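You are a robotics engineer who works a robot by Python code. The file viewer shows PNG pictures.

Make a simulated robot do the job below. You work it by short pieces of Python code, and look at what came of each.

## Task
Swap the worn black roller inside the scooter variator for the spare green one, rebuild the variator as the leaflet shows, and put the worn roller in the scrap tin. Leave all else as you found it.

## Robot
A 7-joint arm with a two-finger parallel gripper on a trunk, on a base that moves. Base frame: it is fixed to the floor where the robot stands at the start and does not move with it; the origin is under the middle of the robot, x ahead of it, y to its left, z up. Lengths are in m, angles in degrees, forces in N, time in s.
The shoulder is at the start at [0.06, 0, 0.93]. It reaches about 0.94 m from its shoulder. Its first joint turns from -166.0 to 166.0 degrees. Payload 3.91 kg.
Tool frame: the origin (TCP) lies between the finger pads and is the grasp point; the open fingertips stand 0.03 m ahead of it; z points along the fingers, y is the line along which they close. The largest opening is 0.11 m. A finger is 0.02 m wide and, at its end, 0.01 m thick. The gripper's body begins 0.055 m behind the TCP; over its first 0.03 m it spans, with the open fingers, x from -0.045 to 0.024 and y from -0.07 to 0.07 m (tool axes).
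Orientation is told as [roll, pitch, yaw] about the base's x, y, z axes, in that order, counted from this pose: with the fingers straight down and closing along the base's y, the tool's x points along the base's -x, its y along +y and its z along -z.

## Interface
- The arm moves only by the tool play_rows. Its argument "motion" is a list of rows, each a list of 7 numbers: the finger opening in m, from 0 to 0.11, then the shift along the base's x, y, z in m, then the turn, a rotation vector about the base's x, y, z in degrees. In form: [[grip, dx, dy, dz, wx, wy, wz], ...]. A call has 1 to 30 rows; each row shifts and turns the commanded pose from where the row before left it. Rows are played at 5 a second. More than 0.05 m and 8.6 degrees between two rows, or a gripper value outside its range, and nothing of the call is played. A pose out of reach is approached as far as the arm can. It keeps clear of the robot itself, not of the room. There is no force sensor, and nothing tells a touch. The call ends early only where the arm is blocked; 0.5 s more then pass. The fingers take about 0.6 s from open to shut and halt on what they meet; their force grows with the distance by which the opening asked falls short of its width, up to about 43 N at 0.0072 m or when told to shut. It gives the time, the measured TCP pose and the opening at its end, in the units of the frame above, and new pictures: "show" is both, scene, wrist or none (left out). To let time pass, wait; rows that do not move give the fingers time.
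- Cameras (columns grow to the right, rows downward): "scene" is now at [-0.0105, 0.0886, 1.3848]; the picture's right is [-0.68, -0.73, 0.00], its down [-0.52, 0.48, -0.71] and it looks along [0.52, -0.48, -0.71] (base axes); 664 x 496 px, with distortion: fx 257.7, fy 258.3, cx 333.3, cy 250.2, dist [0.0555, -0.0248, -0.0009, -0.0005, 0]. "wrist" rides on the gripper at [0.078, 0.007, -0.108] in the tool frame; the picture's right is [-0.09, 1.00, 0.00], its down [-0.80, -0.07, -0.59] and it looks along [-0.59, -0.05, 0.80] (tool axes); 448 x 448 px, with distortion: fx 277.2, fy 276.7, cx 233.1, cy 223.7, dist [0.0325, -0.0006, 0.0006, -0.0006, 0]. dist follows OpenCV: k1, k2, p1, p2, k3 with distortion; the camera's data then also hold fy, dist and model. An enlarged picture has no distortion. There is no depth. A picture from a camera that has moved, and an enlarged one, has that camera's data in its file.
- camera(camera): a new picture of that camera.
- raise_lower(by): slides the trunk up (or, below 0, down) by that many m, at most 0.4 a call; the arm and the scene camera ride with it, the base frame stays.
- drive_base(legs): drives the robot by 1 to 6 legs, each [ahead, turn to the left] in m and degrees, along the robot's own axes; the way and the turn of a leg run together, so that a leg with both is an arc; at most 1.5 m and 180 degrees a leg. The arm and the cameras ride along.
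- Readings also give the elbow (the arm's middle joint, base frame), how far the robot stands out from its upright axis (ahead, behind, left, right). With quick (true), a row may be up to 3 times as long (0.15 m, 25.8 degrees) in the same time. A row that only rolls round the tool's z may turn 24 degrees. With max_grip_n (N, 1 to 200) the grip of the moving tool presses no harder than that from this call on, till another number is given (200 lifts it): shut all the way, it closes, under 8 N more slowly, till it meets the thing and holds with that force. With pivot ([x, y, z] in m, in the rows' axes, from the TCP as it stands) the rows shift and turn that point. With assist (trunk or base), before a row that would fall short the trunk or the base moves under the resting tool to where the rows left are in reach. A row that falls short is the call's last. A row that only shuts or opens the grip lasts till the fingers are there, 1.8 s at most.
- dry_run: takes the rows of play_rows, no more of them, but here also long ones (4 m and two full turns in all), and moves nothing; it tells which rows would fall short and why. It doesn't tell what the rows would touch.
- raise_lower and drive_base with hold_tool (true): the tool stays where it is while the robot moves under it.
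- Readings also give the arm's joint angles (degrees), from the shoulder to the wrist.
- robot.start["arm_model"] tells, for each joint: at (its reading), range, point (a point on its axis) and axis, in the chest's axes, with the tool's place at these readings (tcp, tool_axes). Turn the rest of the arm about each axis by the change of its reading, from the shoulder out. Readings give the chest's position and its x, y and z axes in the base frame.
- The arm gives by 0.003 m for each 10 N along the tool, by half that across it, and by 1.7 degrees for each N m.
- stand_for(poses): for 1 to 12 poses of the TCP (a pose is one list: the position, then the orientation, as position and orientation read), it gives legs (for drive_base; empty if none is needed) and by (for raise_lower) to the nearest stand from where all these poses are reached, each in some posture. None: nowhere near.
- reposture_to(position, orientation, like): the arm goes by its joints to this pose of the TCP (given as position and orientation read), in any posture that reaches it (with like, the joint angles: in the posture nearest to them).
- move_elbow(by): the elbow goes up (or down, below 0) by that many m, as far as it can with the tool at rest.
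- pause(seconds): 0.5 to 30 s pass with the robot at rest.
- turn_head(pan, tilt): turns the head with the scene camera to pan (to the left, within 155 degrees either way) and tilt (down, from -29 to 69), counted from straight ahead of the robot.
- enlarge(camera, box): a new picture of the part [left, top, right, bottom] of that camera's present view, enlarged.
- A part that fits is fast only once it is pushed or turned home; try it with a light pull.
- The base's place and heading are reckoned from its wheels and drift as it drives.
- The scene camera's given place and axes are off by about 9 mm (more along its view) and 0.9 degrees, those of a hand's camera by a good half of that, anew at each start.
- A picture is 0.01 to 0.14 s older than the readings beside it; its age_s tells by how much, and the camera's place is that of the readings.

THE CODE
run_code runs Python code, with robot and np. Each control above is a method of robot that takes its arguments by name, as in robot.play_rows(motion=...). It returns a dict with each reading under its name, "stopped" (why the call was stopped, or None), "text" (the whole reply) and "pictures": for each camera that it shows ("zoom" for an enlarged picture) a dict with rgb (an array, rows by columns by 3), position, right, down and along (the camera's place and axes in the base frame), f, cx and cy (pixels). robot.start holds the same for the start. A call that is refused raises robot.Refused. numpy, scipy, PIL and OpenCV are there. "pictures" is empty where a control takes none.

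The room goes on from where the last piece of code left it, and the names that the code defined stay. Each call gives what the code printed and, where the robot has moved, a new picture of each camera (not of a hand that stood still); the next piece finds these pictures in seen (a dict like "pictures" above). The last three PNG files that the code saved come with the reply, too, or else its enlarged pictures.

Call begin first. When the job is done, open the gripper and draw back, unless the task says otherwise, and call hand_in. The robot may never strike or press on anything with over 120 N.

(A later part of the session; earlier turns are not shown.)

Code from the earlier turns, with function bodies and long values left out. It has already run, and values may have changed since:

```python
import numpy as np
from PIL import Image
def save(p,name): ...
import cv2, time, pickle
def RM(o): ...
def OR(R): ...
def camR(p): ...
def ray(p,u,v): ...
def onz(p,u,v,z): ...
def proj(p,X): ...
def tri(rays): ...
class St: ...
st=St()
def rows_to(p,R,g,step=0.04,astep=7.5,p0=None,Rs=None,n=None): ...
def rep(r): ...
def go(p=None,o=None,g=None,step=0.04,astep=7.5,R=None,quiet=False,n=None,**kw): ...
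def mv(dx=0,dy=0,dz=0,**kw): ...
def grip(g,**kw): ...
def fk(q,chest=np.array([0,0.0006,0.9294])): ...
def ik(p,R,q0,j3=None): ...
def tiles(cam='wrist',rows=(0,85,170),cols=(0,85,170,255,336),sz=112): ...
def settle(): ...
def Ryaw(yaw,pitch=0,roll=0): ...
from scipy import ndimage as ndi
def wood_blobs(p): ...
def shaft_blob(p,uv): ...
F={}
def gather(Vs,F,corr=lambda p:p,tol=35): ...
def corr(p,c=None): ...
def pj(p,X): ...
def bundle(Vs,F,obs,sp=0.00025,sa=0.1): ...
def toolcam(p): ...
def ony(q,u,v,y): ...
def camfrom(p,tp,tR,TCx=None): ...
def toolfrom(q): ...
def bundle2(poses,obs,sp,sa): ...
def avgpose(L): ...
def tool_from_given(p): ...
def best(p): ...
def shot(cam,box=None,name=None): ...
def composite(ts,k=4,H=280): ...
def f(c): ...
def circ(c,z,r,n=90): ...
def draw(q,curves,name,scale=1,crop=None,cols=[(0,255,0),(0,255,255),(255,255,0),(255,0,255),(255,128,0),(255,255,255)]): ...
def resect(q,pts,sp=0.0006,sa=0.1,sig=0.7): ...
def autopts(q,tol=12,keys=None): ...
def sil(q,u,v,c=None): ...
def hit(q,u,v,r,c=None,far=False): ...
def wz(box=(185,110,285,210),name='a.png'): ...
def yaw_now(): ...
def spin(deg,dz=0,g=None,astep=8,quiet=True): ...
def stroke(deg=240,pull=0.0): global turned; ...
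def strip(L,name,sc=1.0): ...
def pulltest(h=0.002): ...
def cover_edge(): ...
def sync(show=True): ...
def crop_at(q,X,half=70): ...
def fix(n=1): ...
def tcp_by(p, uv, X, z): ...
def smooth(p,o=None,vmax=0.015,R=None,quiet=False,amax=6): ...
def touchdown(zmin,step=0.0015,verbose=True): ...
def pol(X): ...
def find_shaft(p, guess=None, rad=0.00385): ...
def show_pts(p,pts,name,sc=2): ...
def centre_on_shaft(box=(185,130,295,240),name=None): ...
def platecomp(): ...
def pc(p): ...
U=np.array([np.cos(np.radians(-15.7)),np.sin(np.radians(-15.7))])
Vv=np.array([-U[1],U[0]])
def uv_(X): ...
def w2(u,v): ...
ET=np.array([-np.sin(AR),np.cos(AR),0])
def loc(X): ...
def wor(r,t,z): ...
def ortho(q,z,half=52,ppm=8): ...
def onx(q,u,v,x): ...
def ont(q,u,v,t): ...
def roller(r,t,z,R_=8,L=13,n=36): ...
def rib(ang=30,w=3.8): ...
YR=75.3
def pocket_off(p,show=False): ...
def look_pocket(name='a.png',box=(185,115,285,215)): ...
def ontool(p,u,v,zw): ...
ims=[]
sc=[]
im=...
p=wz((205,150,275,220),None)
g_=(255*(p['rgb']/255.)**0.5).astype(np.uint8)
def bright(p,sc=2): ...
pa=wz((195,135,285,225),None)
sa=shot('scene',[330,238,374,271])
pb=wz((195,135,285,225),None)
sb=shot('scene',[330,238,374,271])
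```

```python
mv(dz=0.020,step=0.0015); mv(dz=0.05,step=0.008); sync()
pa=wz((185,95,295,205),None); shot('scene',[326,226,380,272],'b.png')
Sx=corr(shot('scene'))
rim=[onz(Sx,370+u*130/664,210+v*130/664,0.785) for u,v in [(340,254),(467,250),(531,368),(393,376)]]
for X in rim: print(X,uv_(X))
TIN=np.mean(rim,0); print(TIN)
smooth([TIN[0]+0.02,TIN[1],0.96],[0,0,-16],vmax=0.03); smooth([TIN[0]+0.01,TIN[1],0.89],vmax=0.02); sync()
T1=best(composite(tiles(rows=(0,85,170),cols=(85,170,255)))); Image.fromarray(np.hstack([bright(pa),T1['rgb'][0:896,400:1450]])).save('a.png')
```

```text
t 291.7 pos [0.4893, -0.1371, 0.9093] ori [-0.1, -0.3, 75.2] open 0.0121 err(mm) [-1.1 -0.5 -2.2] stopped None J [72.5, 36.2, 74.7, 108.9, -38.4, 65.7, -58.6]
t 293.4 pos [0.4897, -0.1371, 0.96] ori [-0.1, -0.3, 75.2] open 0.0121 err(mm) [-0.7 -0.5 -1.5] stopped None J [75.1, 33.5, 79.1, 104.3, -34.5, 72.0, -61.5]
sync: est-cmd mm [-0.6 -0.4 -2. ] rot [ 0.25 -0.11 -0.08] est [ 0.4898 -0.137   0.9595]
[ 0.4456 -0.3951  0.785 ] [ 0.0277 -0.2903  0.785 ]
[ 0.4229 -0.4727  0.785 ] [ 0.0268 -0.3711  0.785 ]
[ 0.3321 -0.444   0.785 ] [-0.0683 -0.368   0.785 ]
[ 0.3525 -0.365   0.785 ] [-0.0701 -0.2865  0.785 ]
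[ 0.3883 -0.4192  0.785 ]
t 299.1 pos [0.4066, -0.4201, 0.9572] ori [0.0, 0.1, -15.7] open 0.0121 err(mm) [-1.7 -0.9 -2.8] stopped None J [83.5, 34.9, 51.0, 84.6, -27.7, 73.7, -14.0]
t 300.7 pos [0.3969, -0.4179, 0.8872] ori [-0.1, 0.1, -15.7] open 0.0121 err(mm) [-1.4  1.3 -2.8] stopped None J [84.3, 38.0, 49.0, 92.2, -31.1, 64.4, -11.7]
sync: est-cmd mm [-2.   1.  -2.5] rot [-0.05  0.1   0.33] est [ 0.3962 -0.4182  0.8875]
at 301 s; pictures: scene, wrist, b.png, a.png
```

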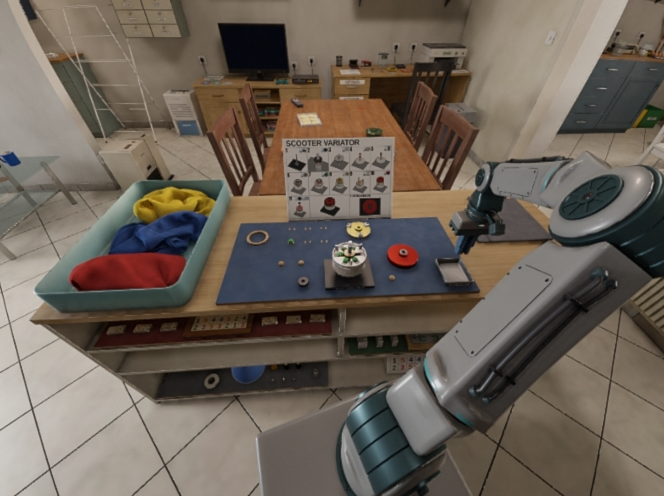

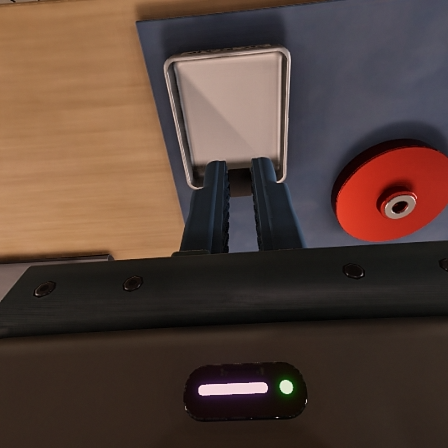

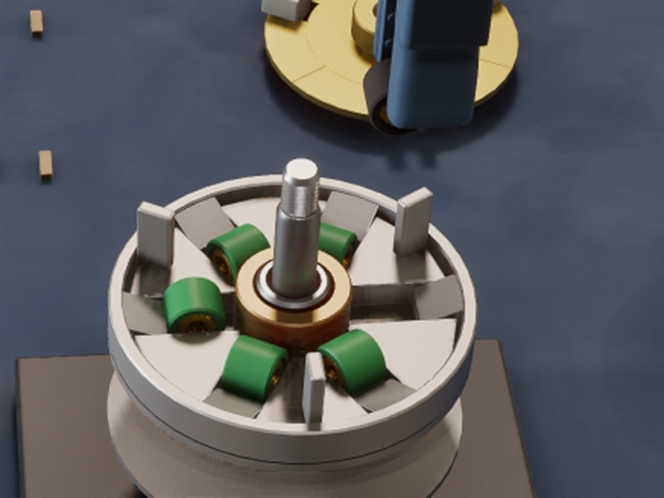

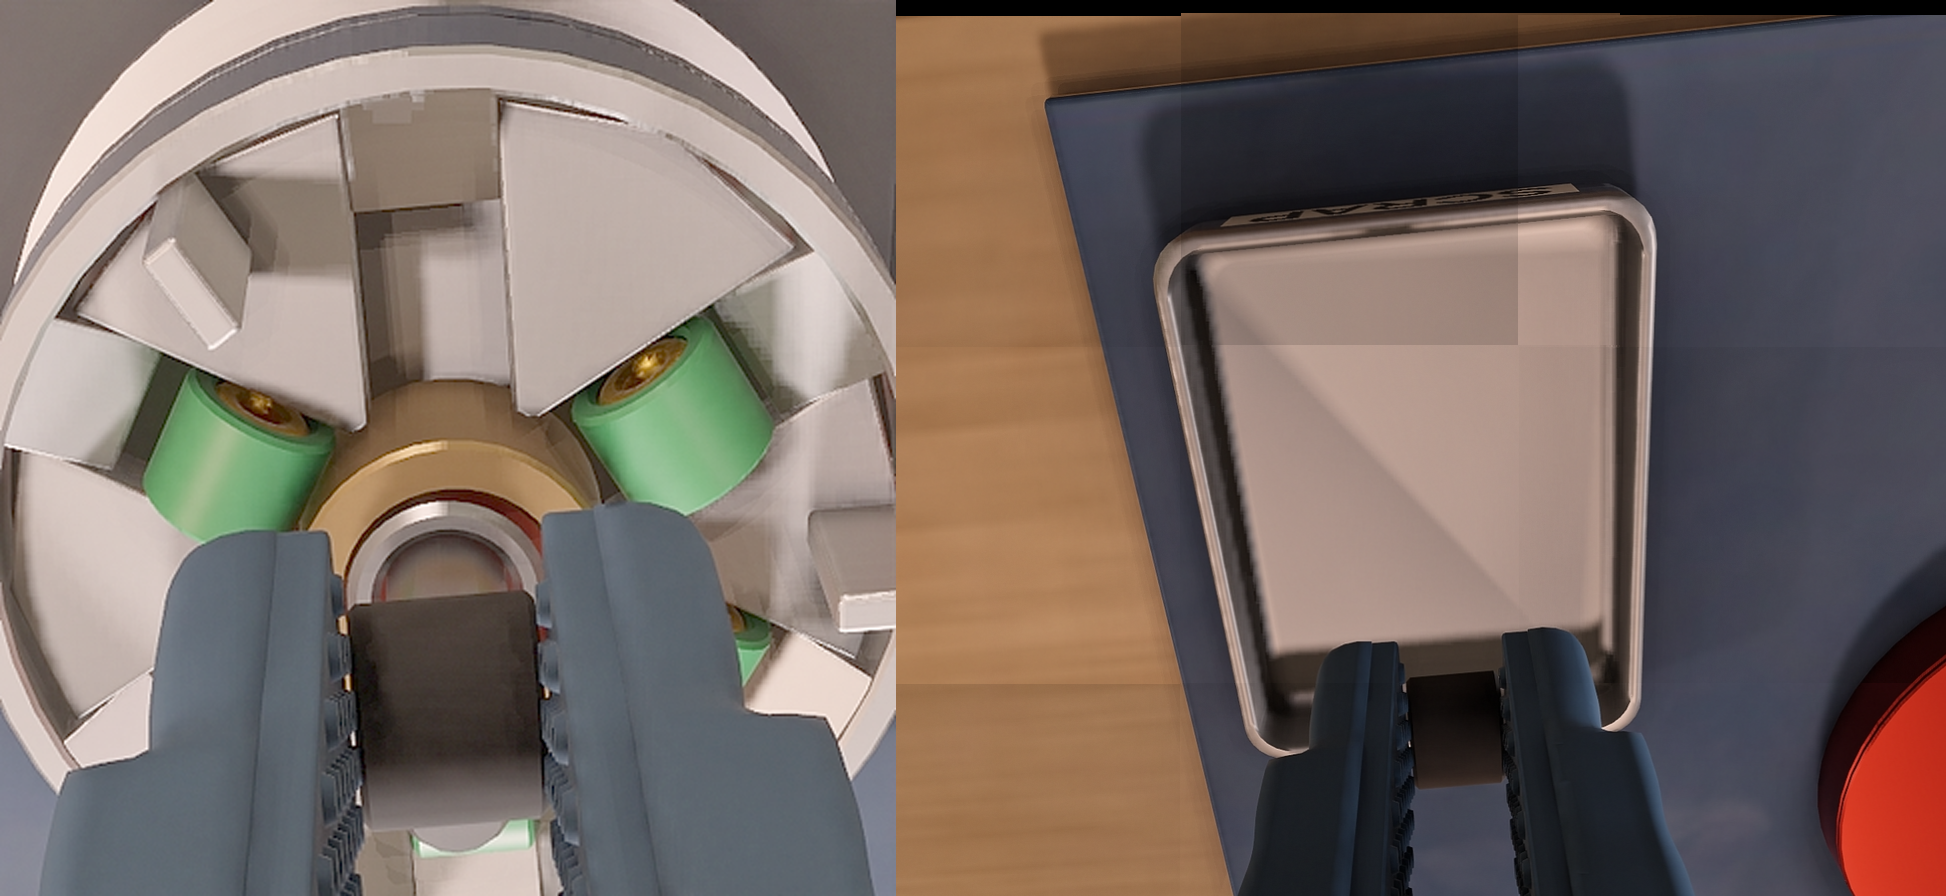

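```python
st.p=sync()[0]
pts=[onz(T1,u-496,v,0.787) for u,v in [(1160,280),(1250,735),(1652,225),(1638,700)]]
for X in pts: print(X,uv_(X))
TIN=np.mean(pts,0); print(TIN)
go([TIN[0]-0.004,TIN[1]+0.001,0.84],step=0.015); go([TIN[0]-0.004,TIN[1]+0.001,0.812],step=0.006)
tp=touchdown(0.799); print(tp)
pa=wz((150,90,330,270),None)
mv(dz=0.001,quiet=True); grip(0.025); mv(dz=0.06,step=0.012); settle()
pb=wz((130,30,340,240),None); strip([pa,pb],'a.png',1.6)
```

```text
sync: est-cmd mm [-2.   1.  -2.4] rot [-0.05  0.1   0.33] est [ 0.3962 -0.4182  0.8876]
[ 0.3415 -0.4491  0.787 ] [-0.0579 -0.3704  0.787 ]
[ 0.4242 -0.4731  0.787 ] [ 0.0283 -0.3712  0.787 ]
[ 0.3626 -0.3705  0.787 ] [-0.0588 -0.289   0.787 ]
[ 0.4453 -0.3935  0.787 ] [ 0.027  -0.2888  0.787 ]
[ 0.3934 -0.4215  0.787 ]
t 303.0 pos [0.3905, -0.4215, 0.8388] ori [-0.1, 0.1, -15.7] open 0.0121 err(mm) [ 1.1 -1.  -1.2] stopped None J [83.4, 40.9, 45.9, 95.3, -33.5, 58.6, -10.6]
t 304.4 pos [0.3916, -0.4215, 0.8124] ori [0.0, 0.2, -15.6] open 0.0121 err(mm) [ 2.2 -1.   0.4] stopped None J [82.8, 43.3, 45.1, 96.4, -36.1, 55.9, -8.7]
cmd 0.8105 est 0.8111 d [-0.68 -0.18 -1.75] open 0.0121
cmd 0.8090 est 0.8094 d [ 1.24 -0.46 -1.72] open 0.0121
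cmd 0.8075 est 0.8078 d [-1.06  0.37 -1.58] open 0.0121
cmd 0.8060 est 0.8067 d [-0.75  0.56 -1.16] open 0.0121
cmd 0.8045 est 0.8065 d [ 0.   -0.02 -0.11] open 0.0121
[ 0.3897 -0.4214  0.8065]
t 310.6 pos [0.3906, -0.4214, 0.8057] ori [0.0, 0.2, -16.0] open 0.0253 err(mm) [ 1.2 -0.9  0.2] stopped None J [82.6, 43.7, 44.5, 96.8, -36.3, 55.0, -8.4]
t 312.1 pos [0.3889, -0.4244, 0.8673] ori [0.0, 0.1, -16.0] open 0.0253 err(mm) [-0.5 -3.9  1.8] stopped None J [84.9, 39.3, 48.3, 93.6, -32.5, 62.0, -11.3]
at 313 s; pictures: scene, wrist, a.png
```

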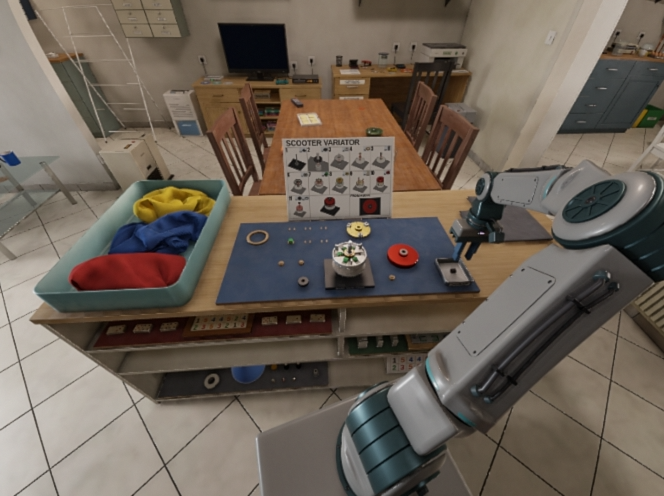

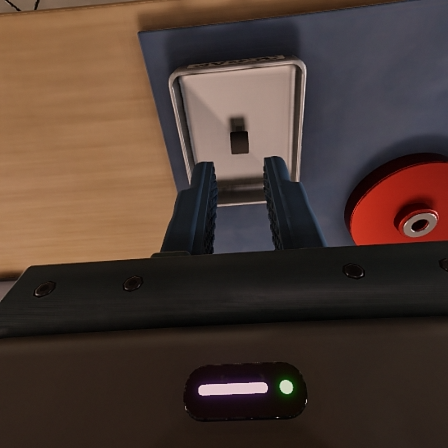

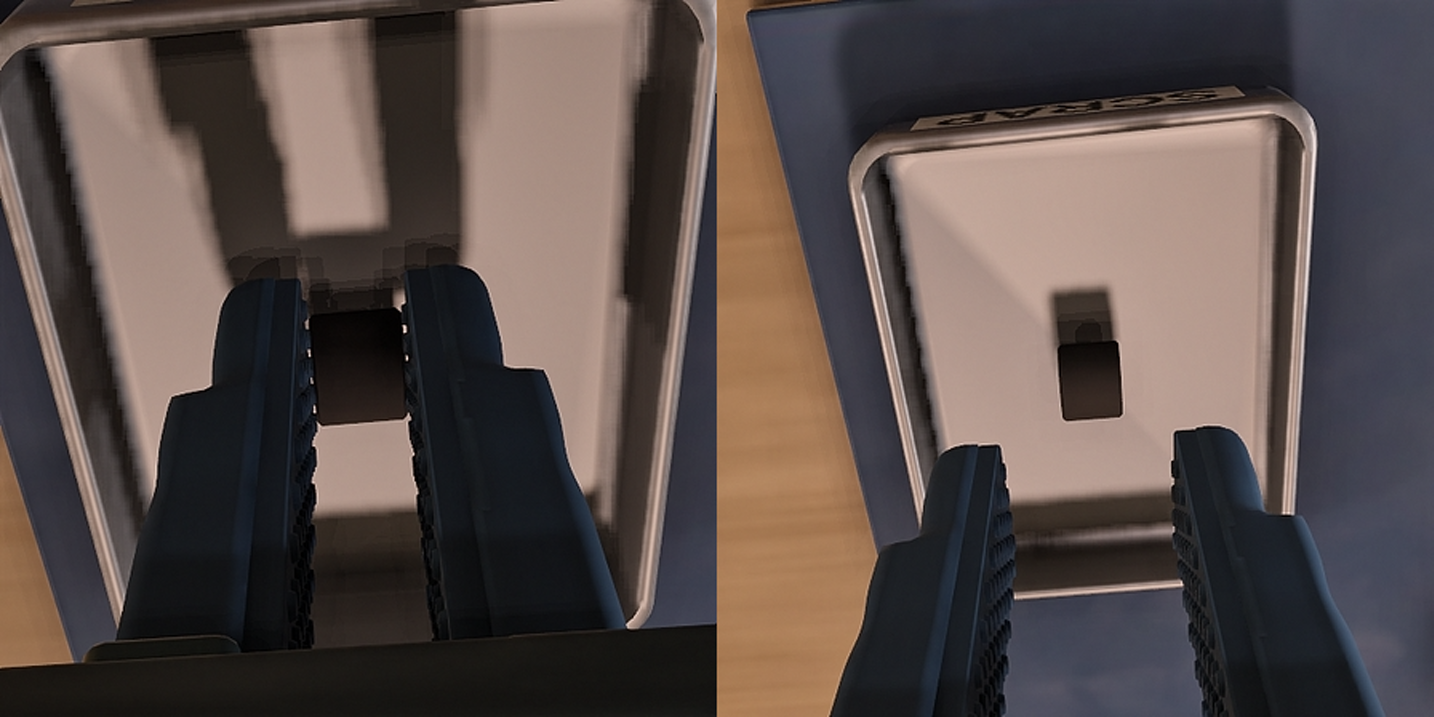

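```python
G=np.array([0.7026,0.0315,0.7712])
go([TIN[0],TIN[1],0.97],step=0.03)
go([0.60,-0.03,0.97],[0,0,74.3],step=0.035)
EV=np.r_[Vv,0]; EU=np.r_[U,0]
go(G-EV*0.0045+[0,0,0.14],step=0.03,g=0.026); go(G-EV*0.0045+[0,0,0.065],step=0.02); tp,tR=sync()
p=wz((185,95,295,205),None)
def cyl(c,ax,R_=7.8,L=13,n=36):
    a=np.linspace(0,2*np.pi,n); e=np.cross([0,0,1],ax)
    return np.array([c+(e*R_*np.cos(x)+np.array([0,0,R_*np.sin(x)])+ax*s*L/2)/1000 for s in(-1,1) for x in a])
draw(p,[cyl(G,EU)],'a.png',2); Sg=corr(shot('scene',[271,215,321,253])); draw(Sg,[cyl(G,EU)],'b.png',1.5);
```

```text
t 313.8 pos [0.3933, -0.4229, 0.9697] ori [0.0, 0.1, -15.9] open 0.0253 err(mm) [-0.1 -1.4 -0.3] stopped None J [85.8, 33.8, 52.3, 84.5, -27.2, 75.0, -15.3]
t 317.0 pos [0.599, -0.032, 0.9693] ori [0.2, 0.1, 74.5] open 0.0253 err(mm) [-1.  -2.  -0.7] stopped None J [45.0, 42.8, 70.0, 84.0, -40.3, 81.3, -48.4]
t 318.5 pos [0.6992, 0.0247, 0.9101] ori [0.2, 0.1, 74.4] open 0.0253 err(mm) [-2.2 -2.5 -1.1] stopped None J [23.6, 56.6, 59.7, 60.7, -46.4, 84.6, -48.9]
t 319.7 pos [0.7015, 0.026, 0.8364] ori [0.2, 0.1, 74.4] open 0.0253 err(mm) [ 0.1 -1.2  0.2] stopped None J [24.5, 60.9, 57.9, 66.5, -49.5, 76.8, -45.9]
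sync: est-cmd mm [ 0.2 -0.4 -0.1] rot [-0.05  0.14  0.09] est [0.7016 0.0268 0.8361]
at 320 s; pictures: scene, wrist, a.png, b.png
```

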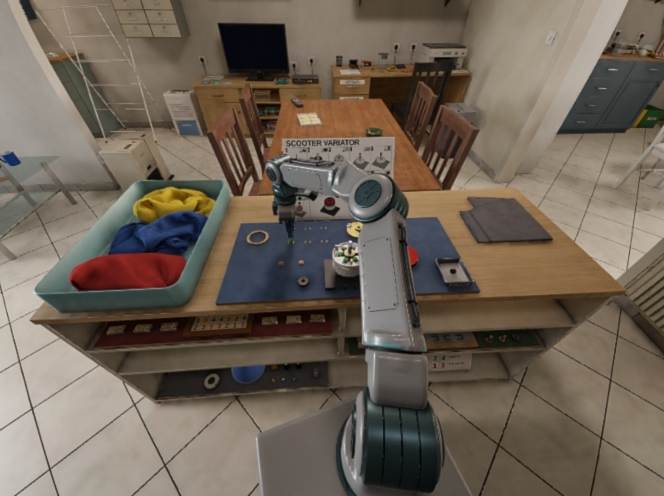

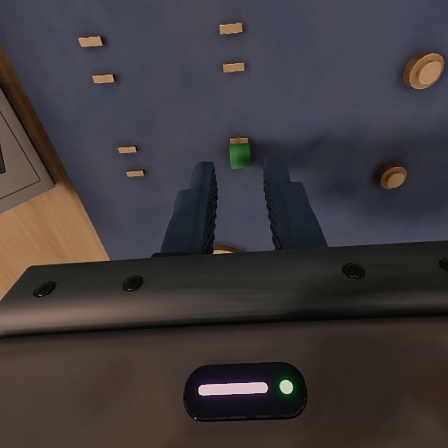

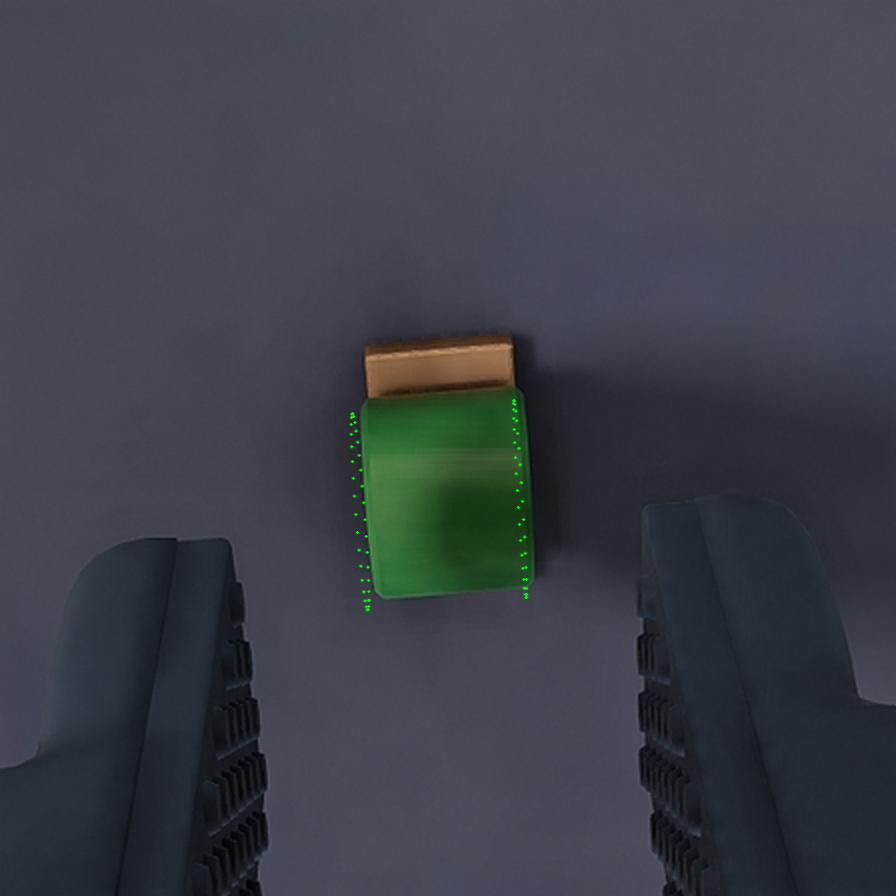

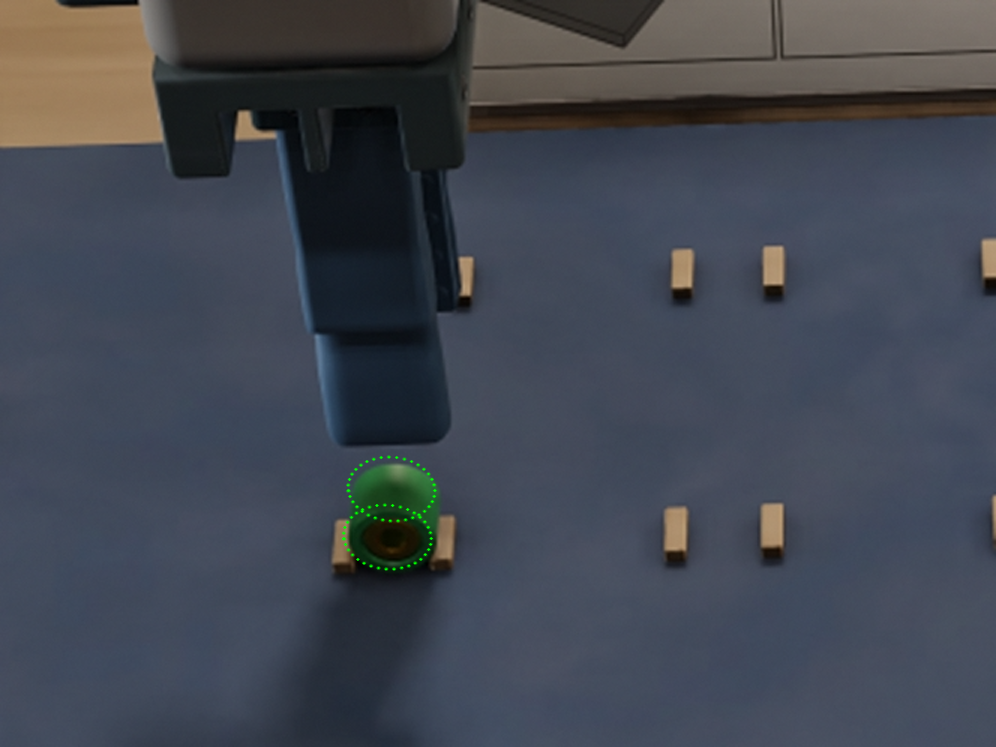

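```python
G=G-0.00075*EU-0.0007*EV
go(G-EV*0.0045+[0,0,0.0318],step=0.008); tp,tR=sync()
def green_in_tool(p,zc):
    im=p['rgb'].astype(int); m=(im[...,1]>im[...,0]*1.25)&(im[...,1]>im[...,2]*1.2)&(im[...,1]>15)
    m=ndi.binary_fill_holes(ndi.binary_opening(m,iterations=2)); lab,n=ndi.label(m); a=ndi.sum(m,lab,range(1,n+1)); yy,xx=np.nonzero(lab==a.argmax()+1)
    return onz(toolcam(p),xx.mean(),yy.mean(),zc)*1000
p=wz((195,135,285,225),None); print(green_in_tool(p,tp[2]-G[2]))
Image.fromarray(bright(p)).save('a.png'); Sg=corr(shot('scene',[271,220,311,250],'b.png'))
```

```text
t 321.6 pos [0.7013, 0.0242, 0.8037] ori [0.2, 0.1, 74.4] open 0.0253 err(mm) [ 0.8 -2.5  0.7] stopped None J [25.0, 63.2, 57.6, 68.2, -51.7, 74.0, -44.7]
sync: est-cmd mm [ 1.7 -1.3  0. ] rot [-0.05  0.14  0.12] est [0.7022 0.0254 0.803 ]
[-4.8775  0.7766 31.8493]
at 322 s; pictures: scene, wrist, a.png, b.png
```

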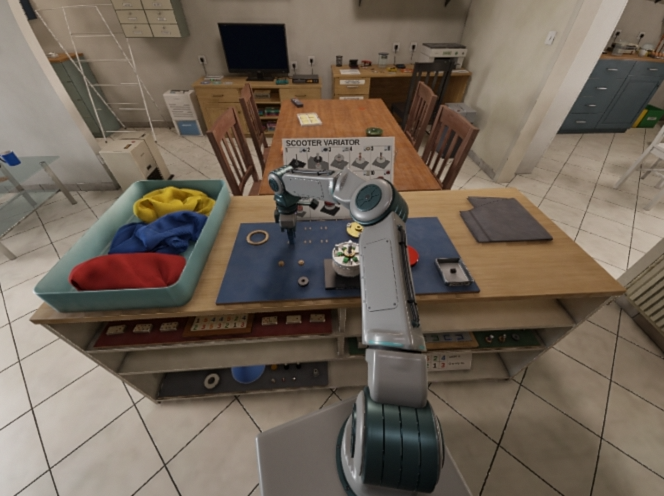

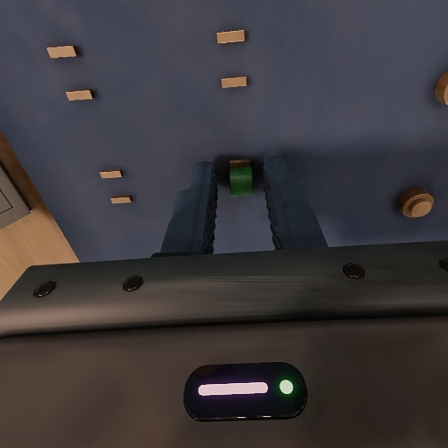

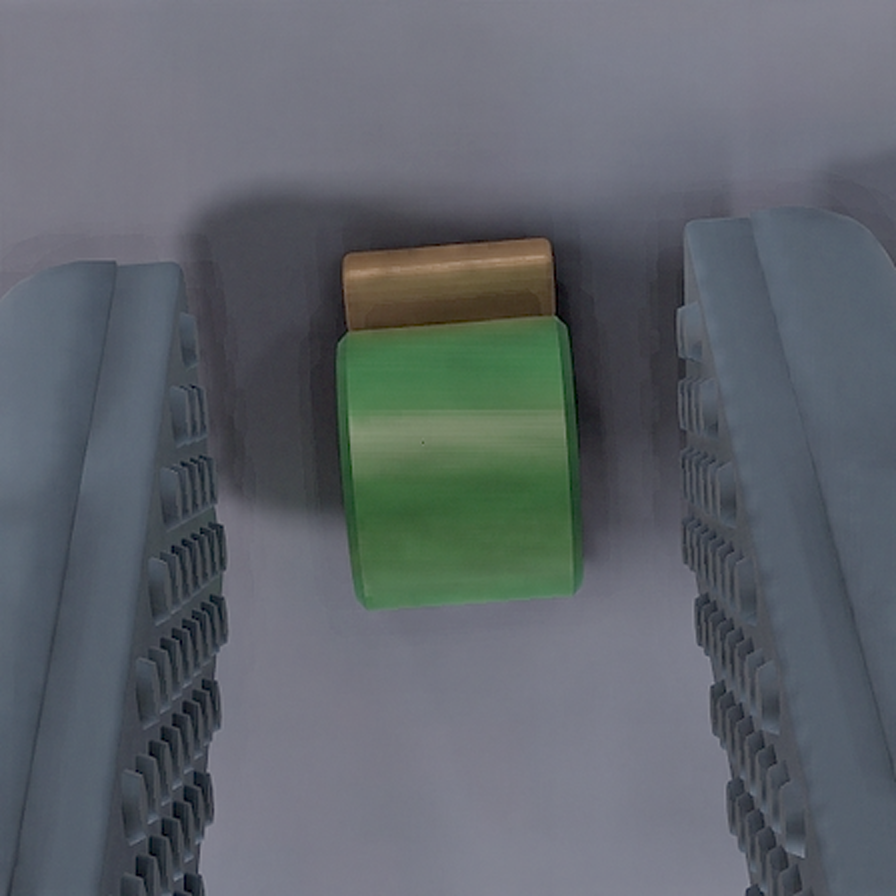

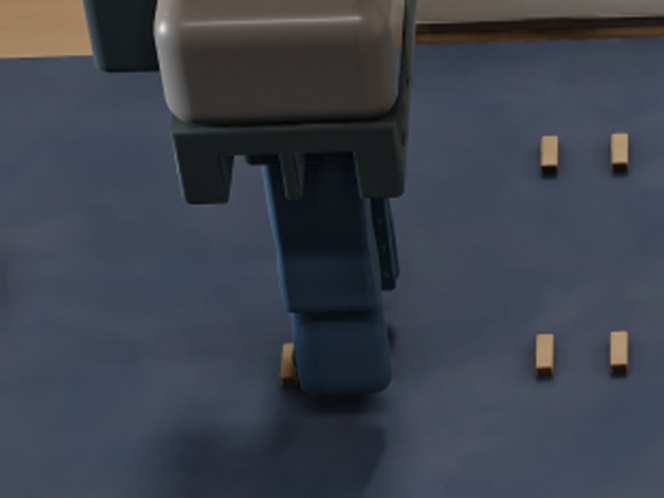

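```python
go(st.p-EU*0.0005+[0,0,-0.0004],quiet=True); grip(0.0,max_grip_n=10); pa=wz((195,135,285,225),None)
mv(dz=0.015,step=0.003); pb=wz((195,135,285,225),None); print(green_in_tool(pb,0.0315))
smooth([st.p[0],st.p[1],0.965],vmax=0.03)
smooth(wor(29.8,0,965),[0,0,YR],vmax=0.03); smooth(wor(29.8,0,930),vmax=0.01); sync()
pc2=wz((195,135,285,225),None); print(green_in_tool(pc2,0.0315))
t,im,tp=look_pocket(None,box=(175,95,305,225))
Image.fromarray(np.hstack([bright(pb),im])).save('a.png'); shot('scene',[326,226,380,272],'b.png');
```

```text
t 324.0 pos [0.7007, 0.0262, 0.8025] ori [0.2, 0.0, 74.4] open 0.0126 err(mm) [ 0.7 -0.6 -0.1] stopped None J [25.1, 63.1, 57.6, 68.5, -51.7, 73.8, -44.6]
t 325.3 pos [0.6989, 0.0253, 0.8188] ori [0.1, 0.1, 74.4] open 0.0125 err(mm) [-1.1 -1.5  1.2] stopped None J [25.2, 61.9, 58.0, 68.1, -50.8, 75.1, -45.0]
[-7.3031  0.5939 31.5   ]
t 327.4 pos [0.7009, 0.0242, 0.966] ori [0.1, 0.1, 74.4] open 0.0125 err(mm) [ 0.9 -2.6  1. ] stopped None J [22.0, 54.7, 61.3, 54.0, -45.7, 91.4, -51.1]
t 330.7 pos [0.4896, -0.1399, 0.9649] ori [-0.1, 0.0, 75.3] open 0.0125 err(mm) [-0.3 -2.9 -0.1] stopped None J [75.7, 34.6, 80.6, 103.5, -35.7, 73.5, -60.9]
t 332.2 pos [0.49, -0.1384, 0.9295] ori [0.0, 0.0, 75.3] open 0.0125 err(mm) [ 0.1 -1.4 -0.5] stopped None J [73.8, 36.1, 77.4, 106.8, -38.1, 69.1, -59.0]
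sync: est-cmd mm [ 0.3 -0.7  0.4] rot [-0.    0.    0.05] est [ 0.4903 -0.1377  0.9304]
[-2.5562  0.2472 31.5   ]
cmd [ 29.8   0.  930. ] est [ 30.41   0.51 930.35] edges 5.95 -8.60 => TCP t 1.66 open 0.0125
at 333 s; pictures: scene, wrist, a.png, b.png
```

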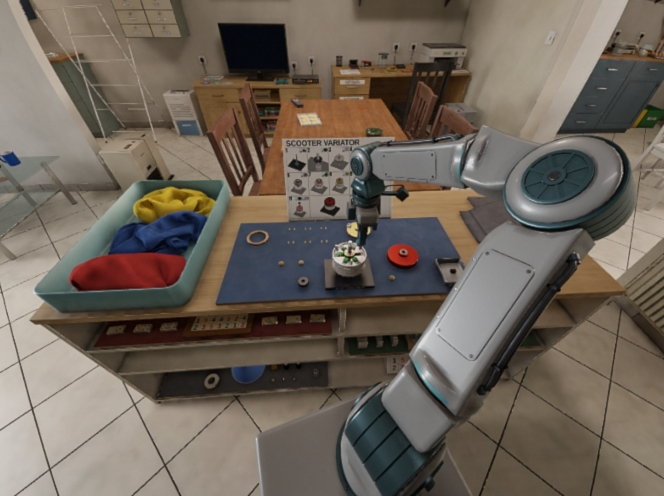

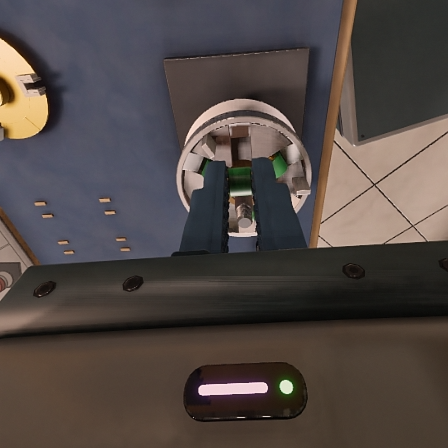

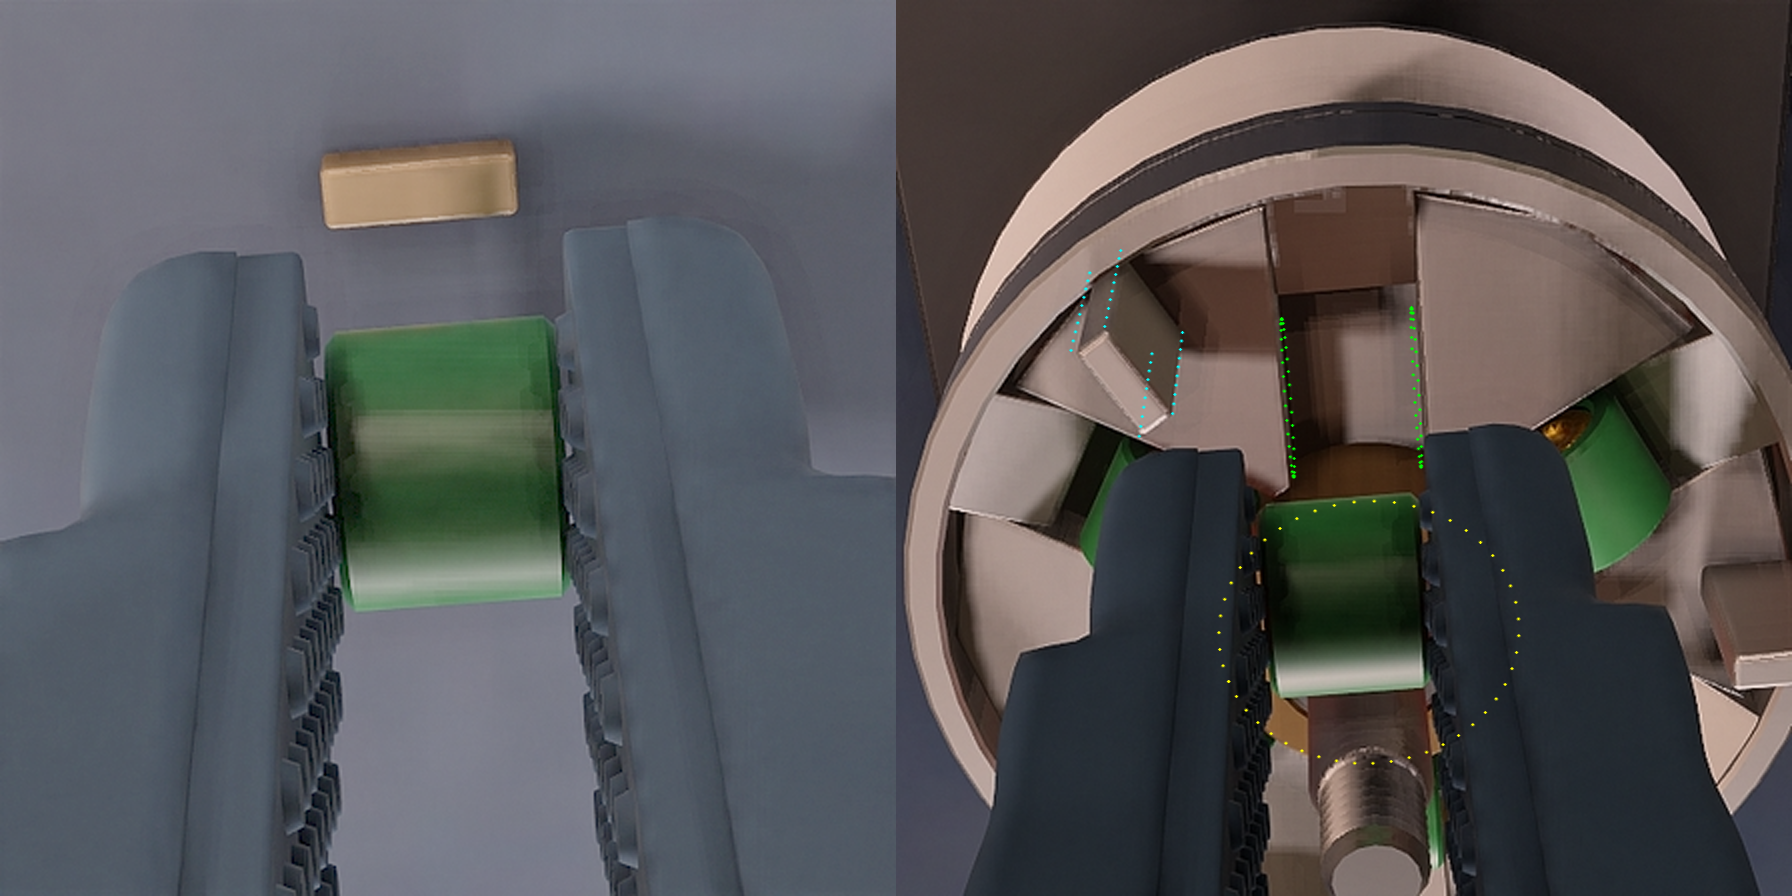

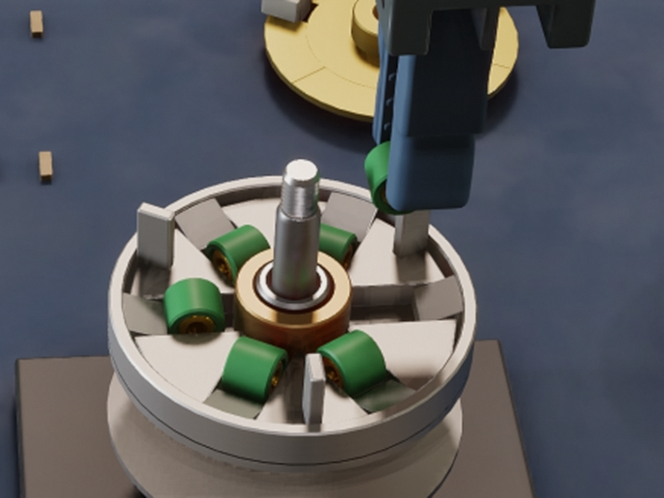

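```python
def shaft_loc():
    tp,tR=sync(False); p=wz((200,180,280,260),None); uv,c=find_shaft(p); t=tcp_by(p,uv,F['shaft'],0.5*(tp[2]+st.p[2])); print('by shaft',loc(t)); return loc(t),show_pts(p,c,None)
L,ims=shaft_loc()
st.p=wor(L[0],t,930.2)
go(wor(30.1,-1.4,916),step=0.003,quiet=True); L,ims=shaft_loc(); t,im,tp=look_pocket(None)
st.p=wor(L[0],t,loc(st.p)[2])
go(wor(30.1,-1.4,906),step=0.002,quiet=True); t,im,tp=look_pocket(None)
Image.fromarray(np.hstack([ims,im])).save('a.png'); shot('scene',[330,234,374,267],'b.png');
```

```text
by shaft [ 30.75   1.07 930.18]
by shaft [ 30.52  -1.9  916.18]
cmd [ 30.1  -1.4 916. ] est [ 31.73  -1.14 916.45] edges 7.25 -7.30 => TCP t -1.20 open 0.0125
cmd [ 30.1  -1.4 906. ] est [ 30.62  -2.19 906.46] edges 7.15 -7.35 => TCP t -1.83 open 0.0125
at 338 s; pictures: scene, wrist, a.png, b.png
```

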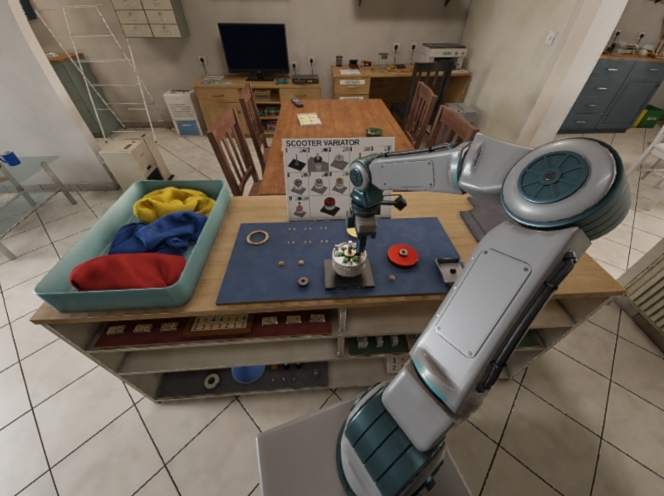

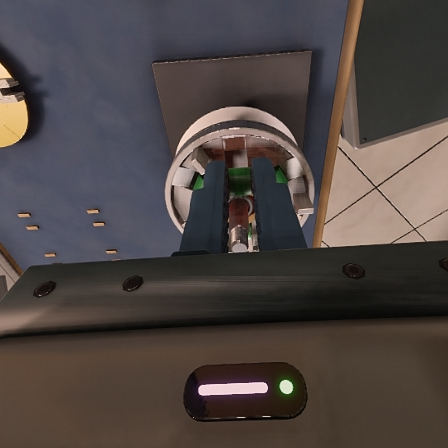

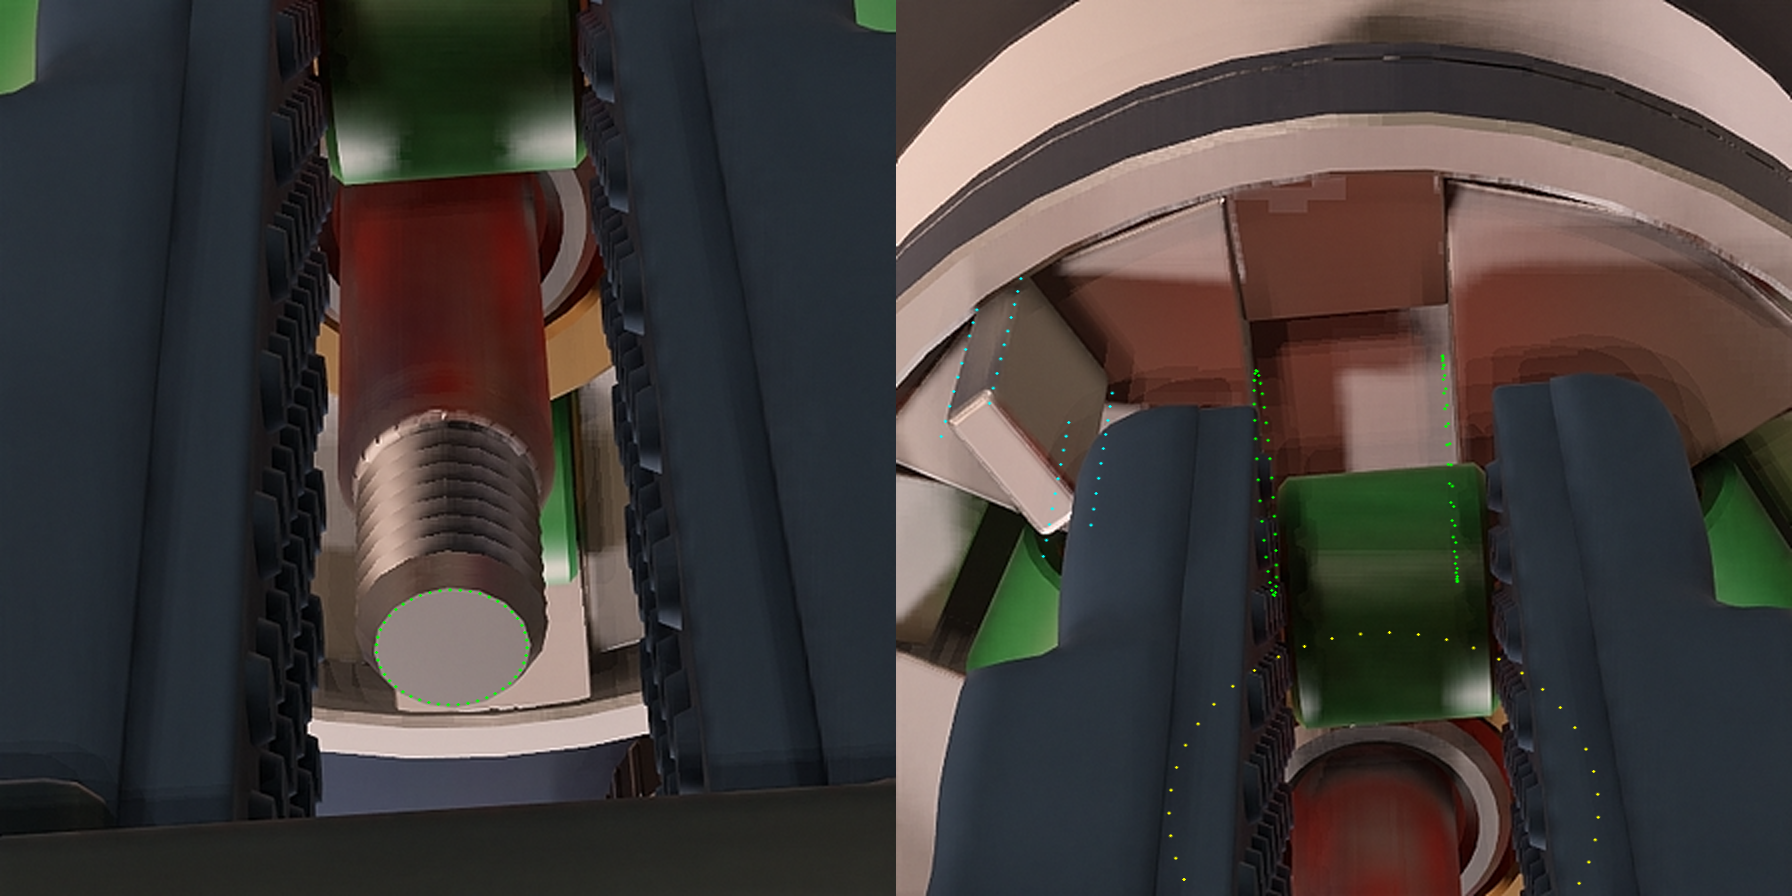

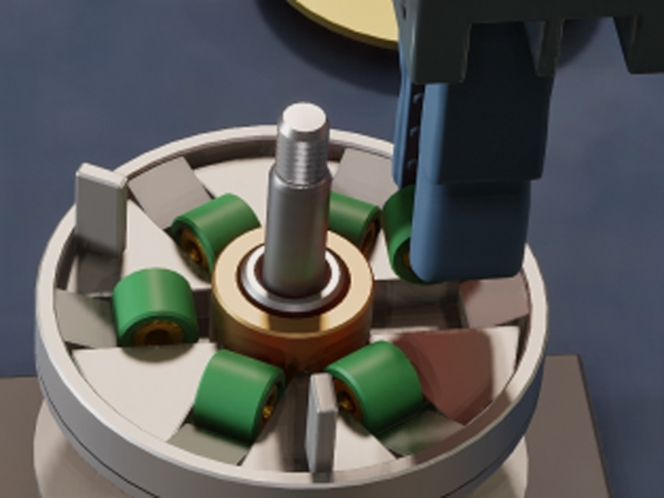

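```python
go(wor(30.1,-1.4,897),step=0.0015,quiet=True); t,im,tp=look_pocket(None)
for i in range(5):
    if -0.75<t<-0.2: break
    go(st.p+ET*np.clip(-0.45-t,-0.8,0.8)/1000,quiet=True); t,im,tp=look_pocket(None)
Image.fromarray(im).save('a.png'); shot('scene',[330,234,374,267],'b.png');
```

```text
cmd [ 30.1  -1.4 897. ] est [ 30.23  -2.96 896.28] edges 6.95 -7.55 => TCP t -2.14 open 0.0125
cmd [ 30.1  -0.6 897. ] est [ 30.79  -2.07 896.99] edges 6.80 -7.75 => TCP t -1.11 open 0.0125
cmd [ 30.1    0.06 897.  ] est [ 30.55  -1.87 896.75] edges 6.85 -7.70 => TCP t -0.81 open 0.0125
cmd [ 30.1    0.41 897.  ] est [ 30.54  -1.82 896.75] edges 7.00 -7.55 => TCP t -0.80 open 0.0125
cmd [ 30.1    0.76 897.  ] est [ 30.54  -1.82 896.75] edges 7.10 -7.45 => TCP t -0.79 open 0.0125
cmd [ 30.1    1.09 897.  ] est [ 30.54  -1.82 896.75] edges 7.20 -7.35 => TCP t -0.78 open 0.0125
at 345 s; pictures: scene, wrist, a.png, b.png
```

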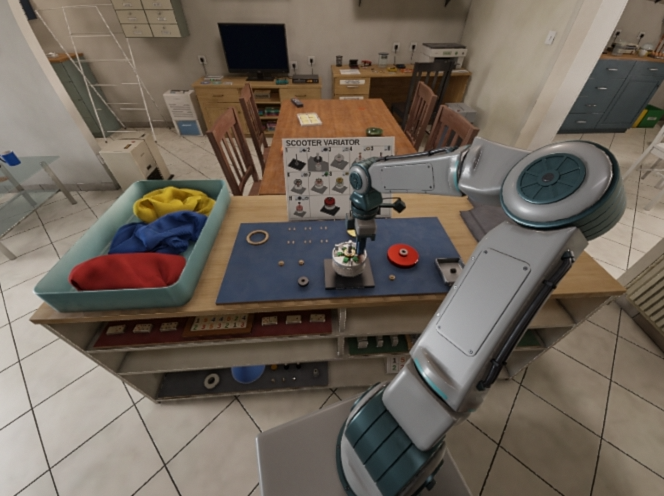

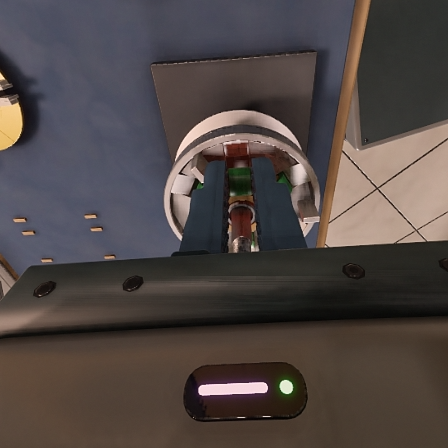

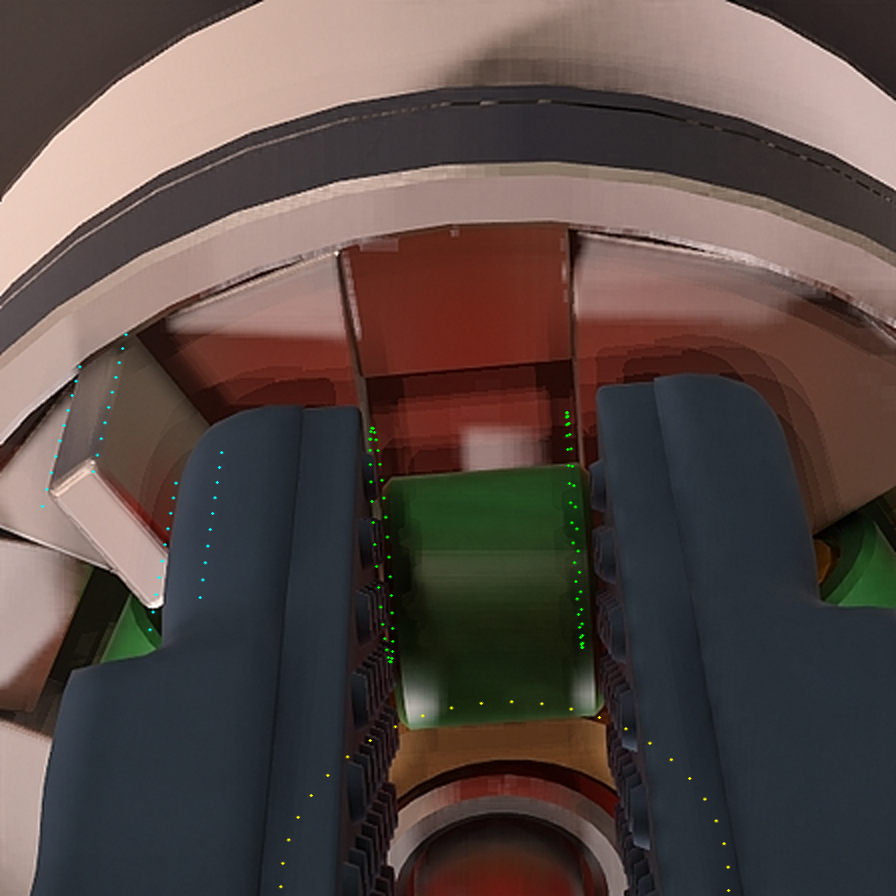

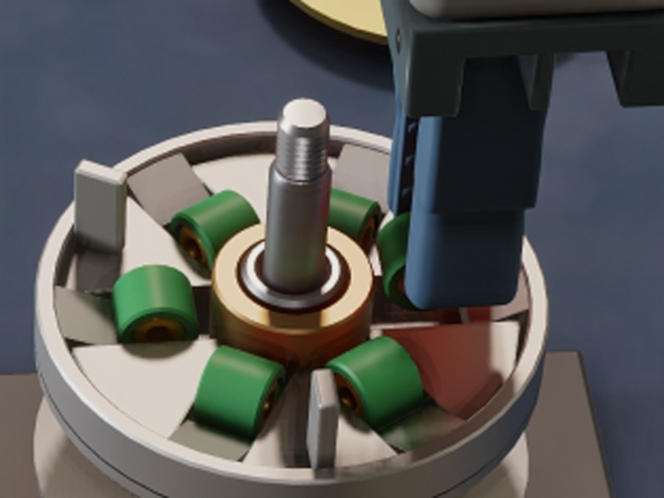

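```python
ims=[];sc=[]
for i in range(3):
    mv(dz=-0.0015,step=0.0008,quiet=True); t,im,tp=look_pocket(None,box=(190,130,280,220)); ims.append(im); sc.append(shot('scene',[330,238,374,271]))
Image.fromarray(np.hstack(ims)).resize((1920,640)).save('a.png'); strip(sc,'b.png',0.95)
```

```text
cmd [ 30.1    1.09 895.5 ] est [ 30.48  -0.1  895.61] edges 7.95 -6.60 => TCP t -0.38 open 0.0125
cmd [ 30.1    1.09 894.  ] est [ 30.05  -1.12 894.74] edges 7.25 -7.30 => TCP t -0.36 open 0.0125
cmd [ 30.1    1.09 892.5 ] est [ 29.32  -0.82 892.87] edges 7.45 -7.05 => TCP t -0.38 open 0.0125
at 348 s; pictures: scene, wrist, a.png, b.png
```

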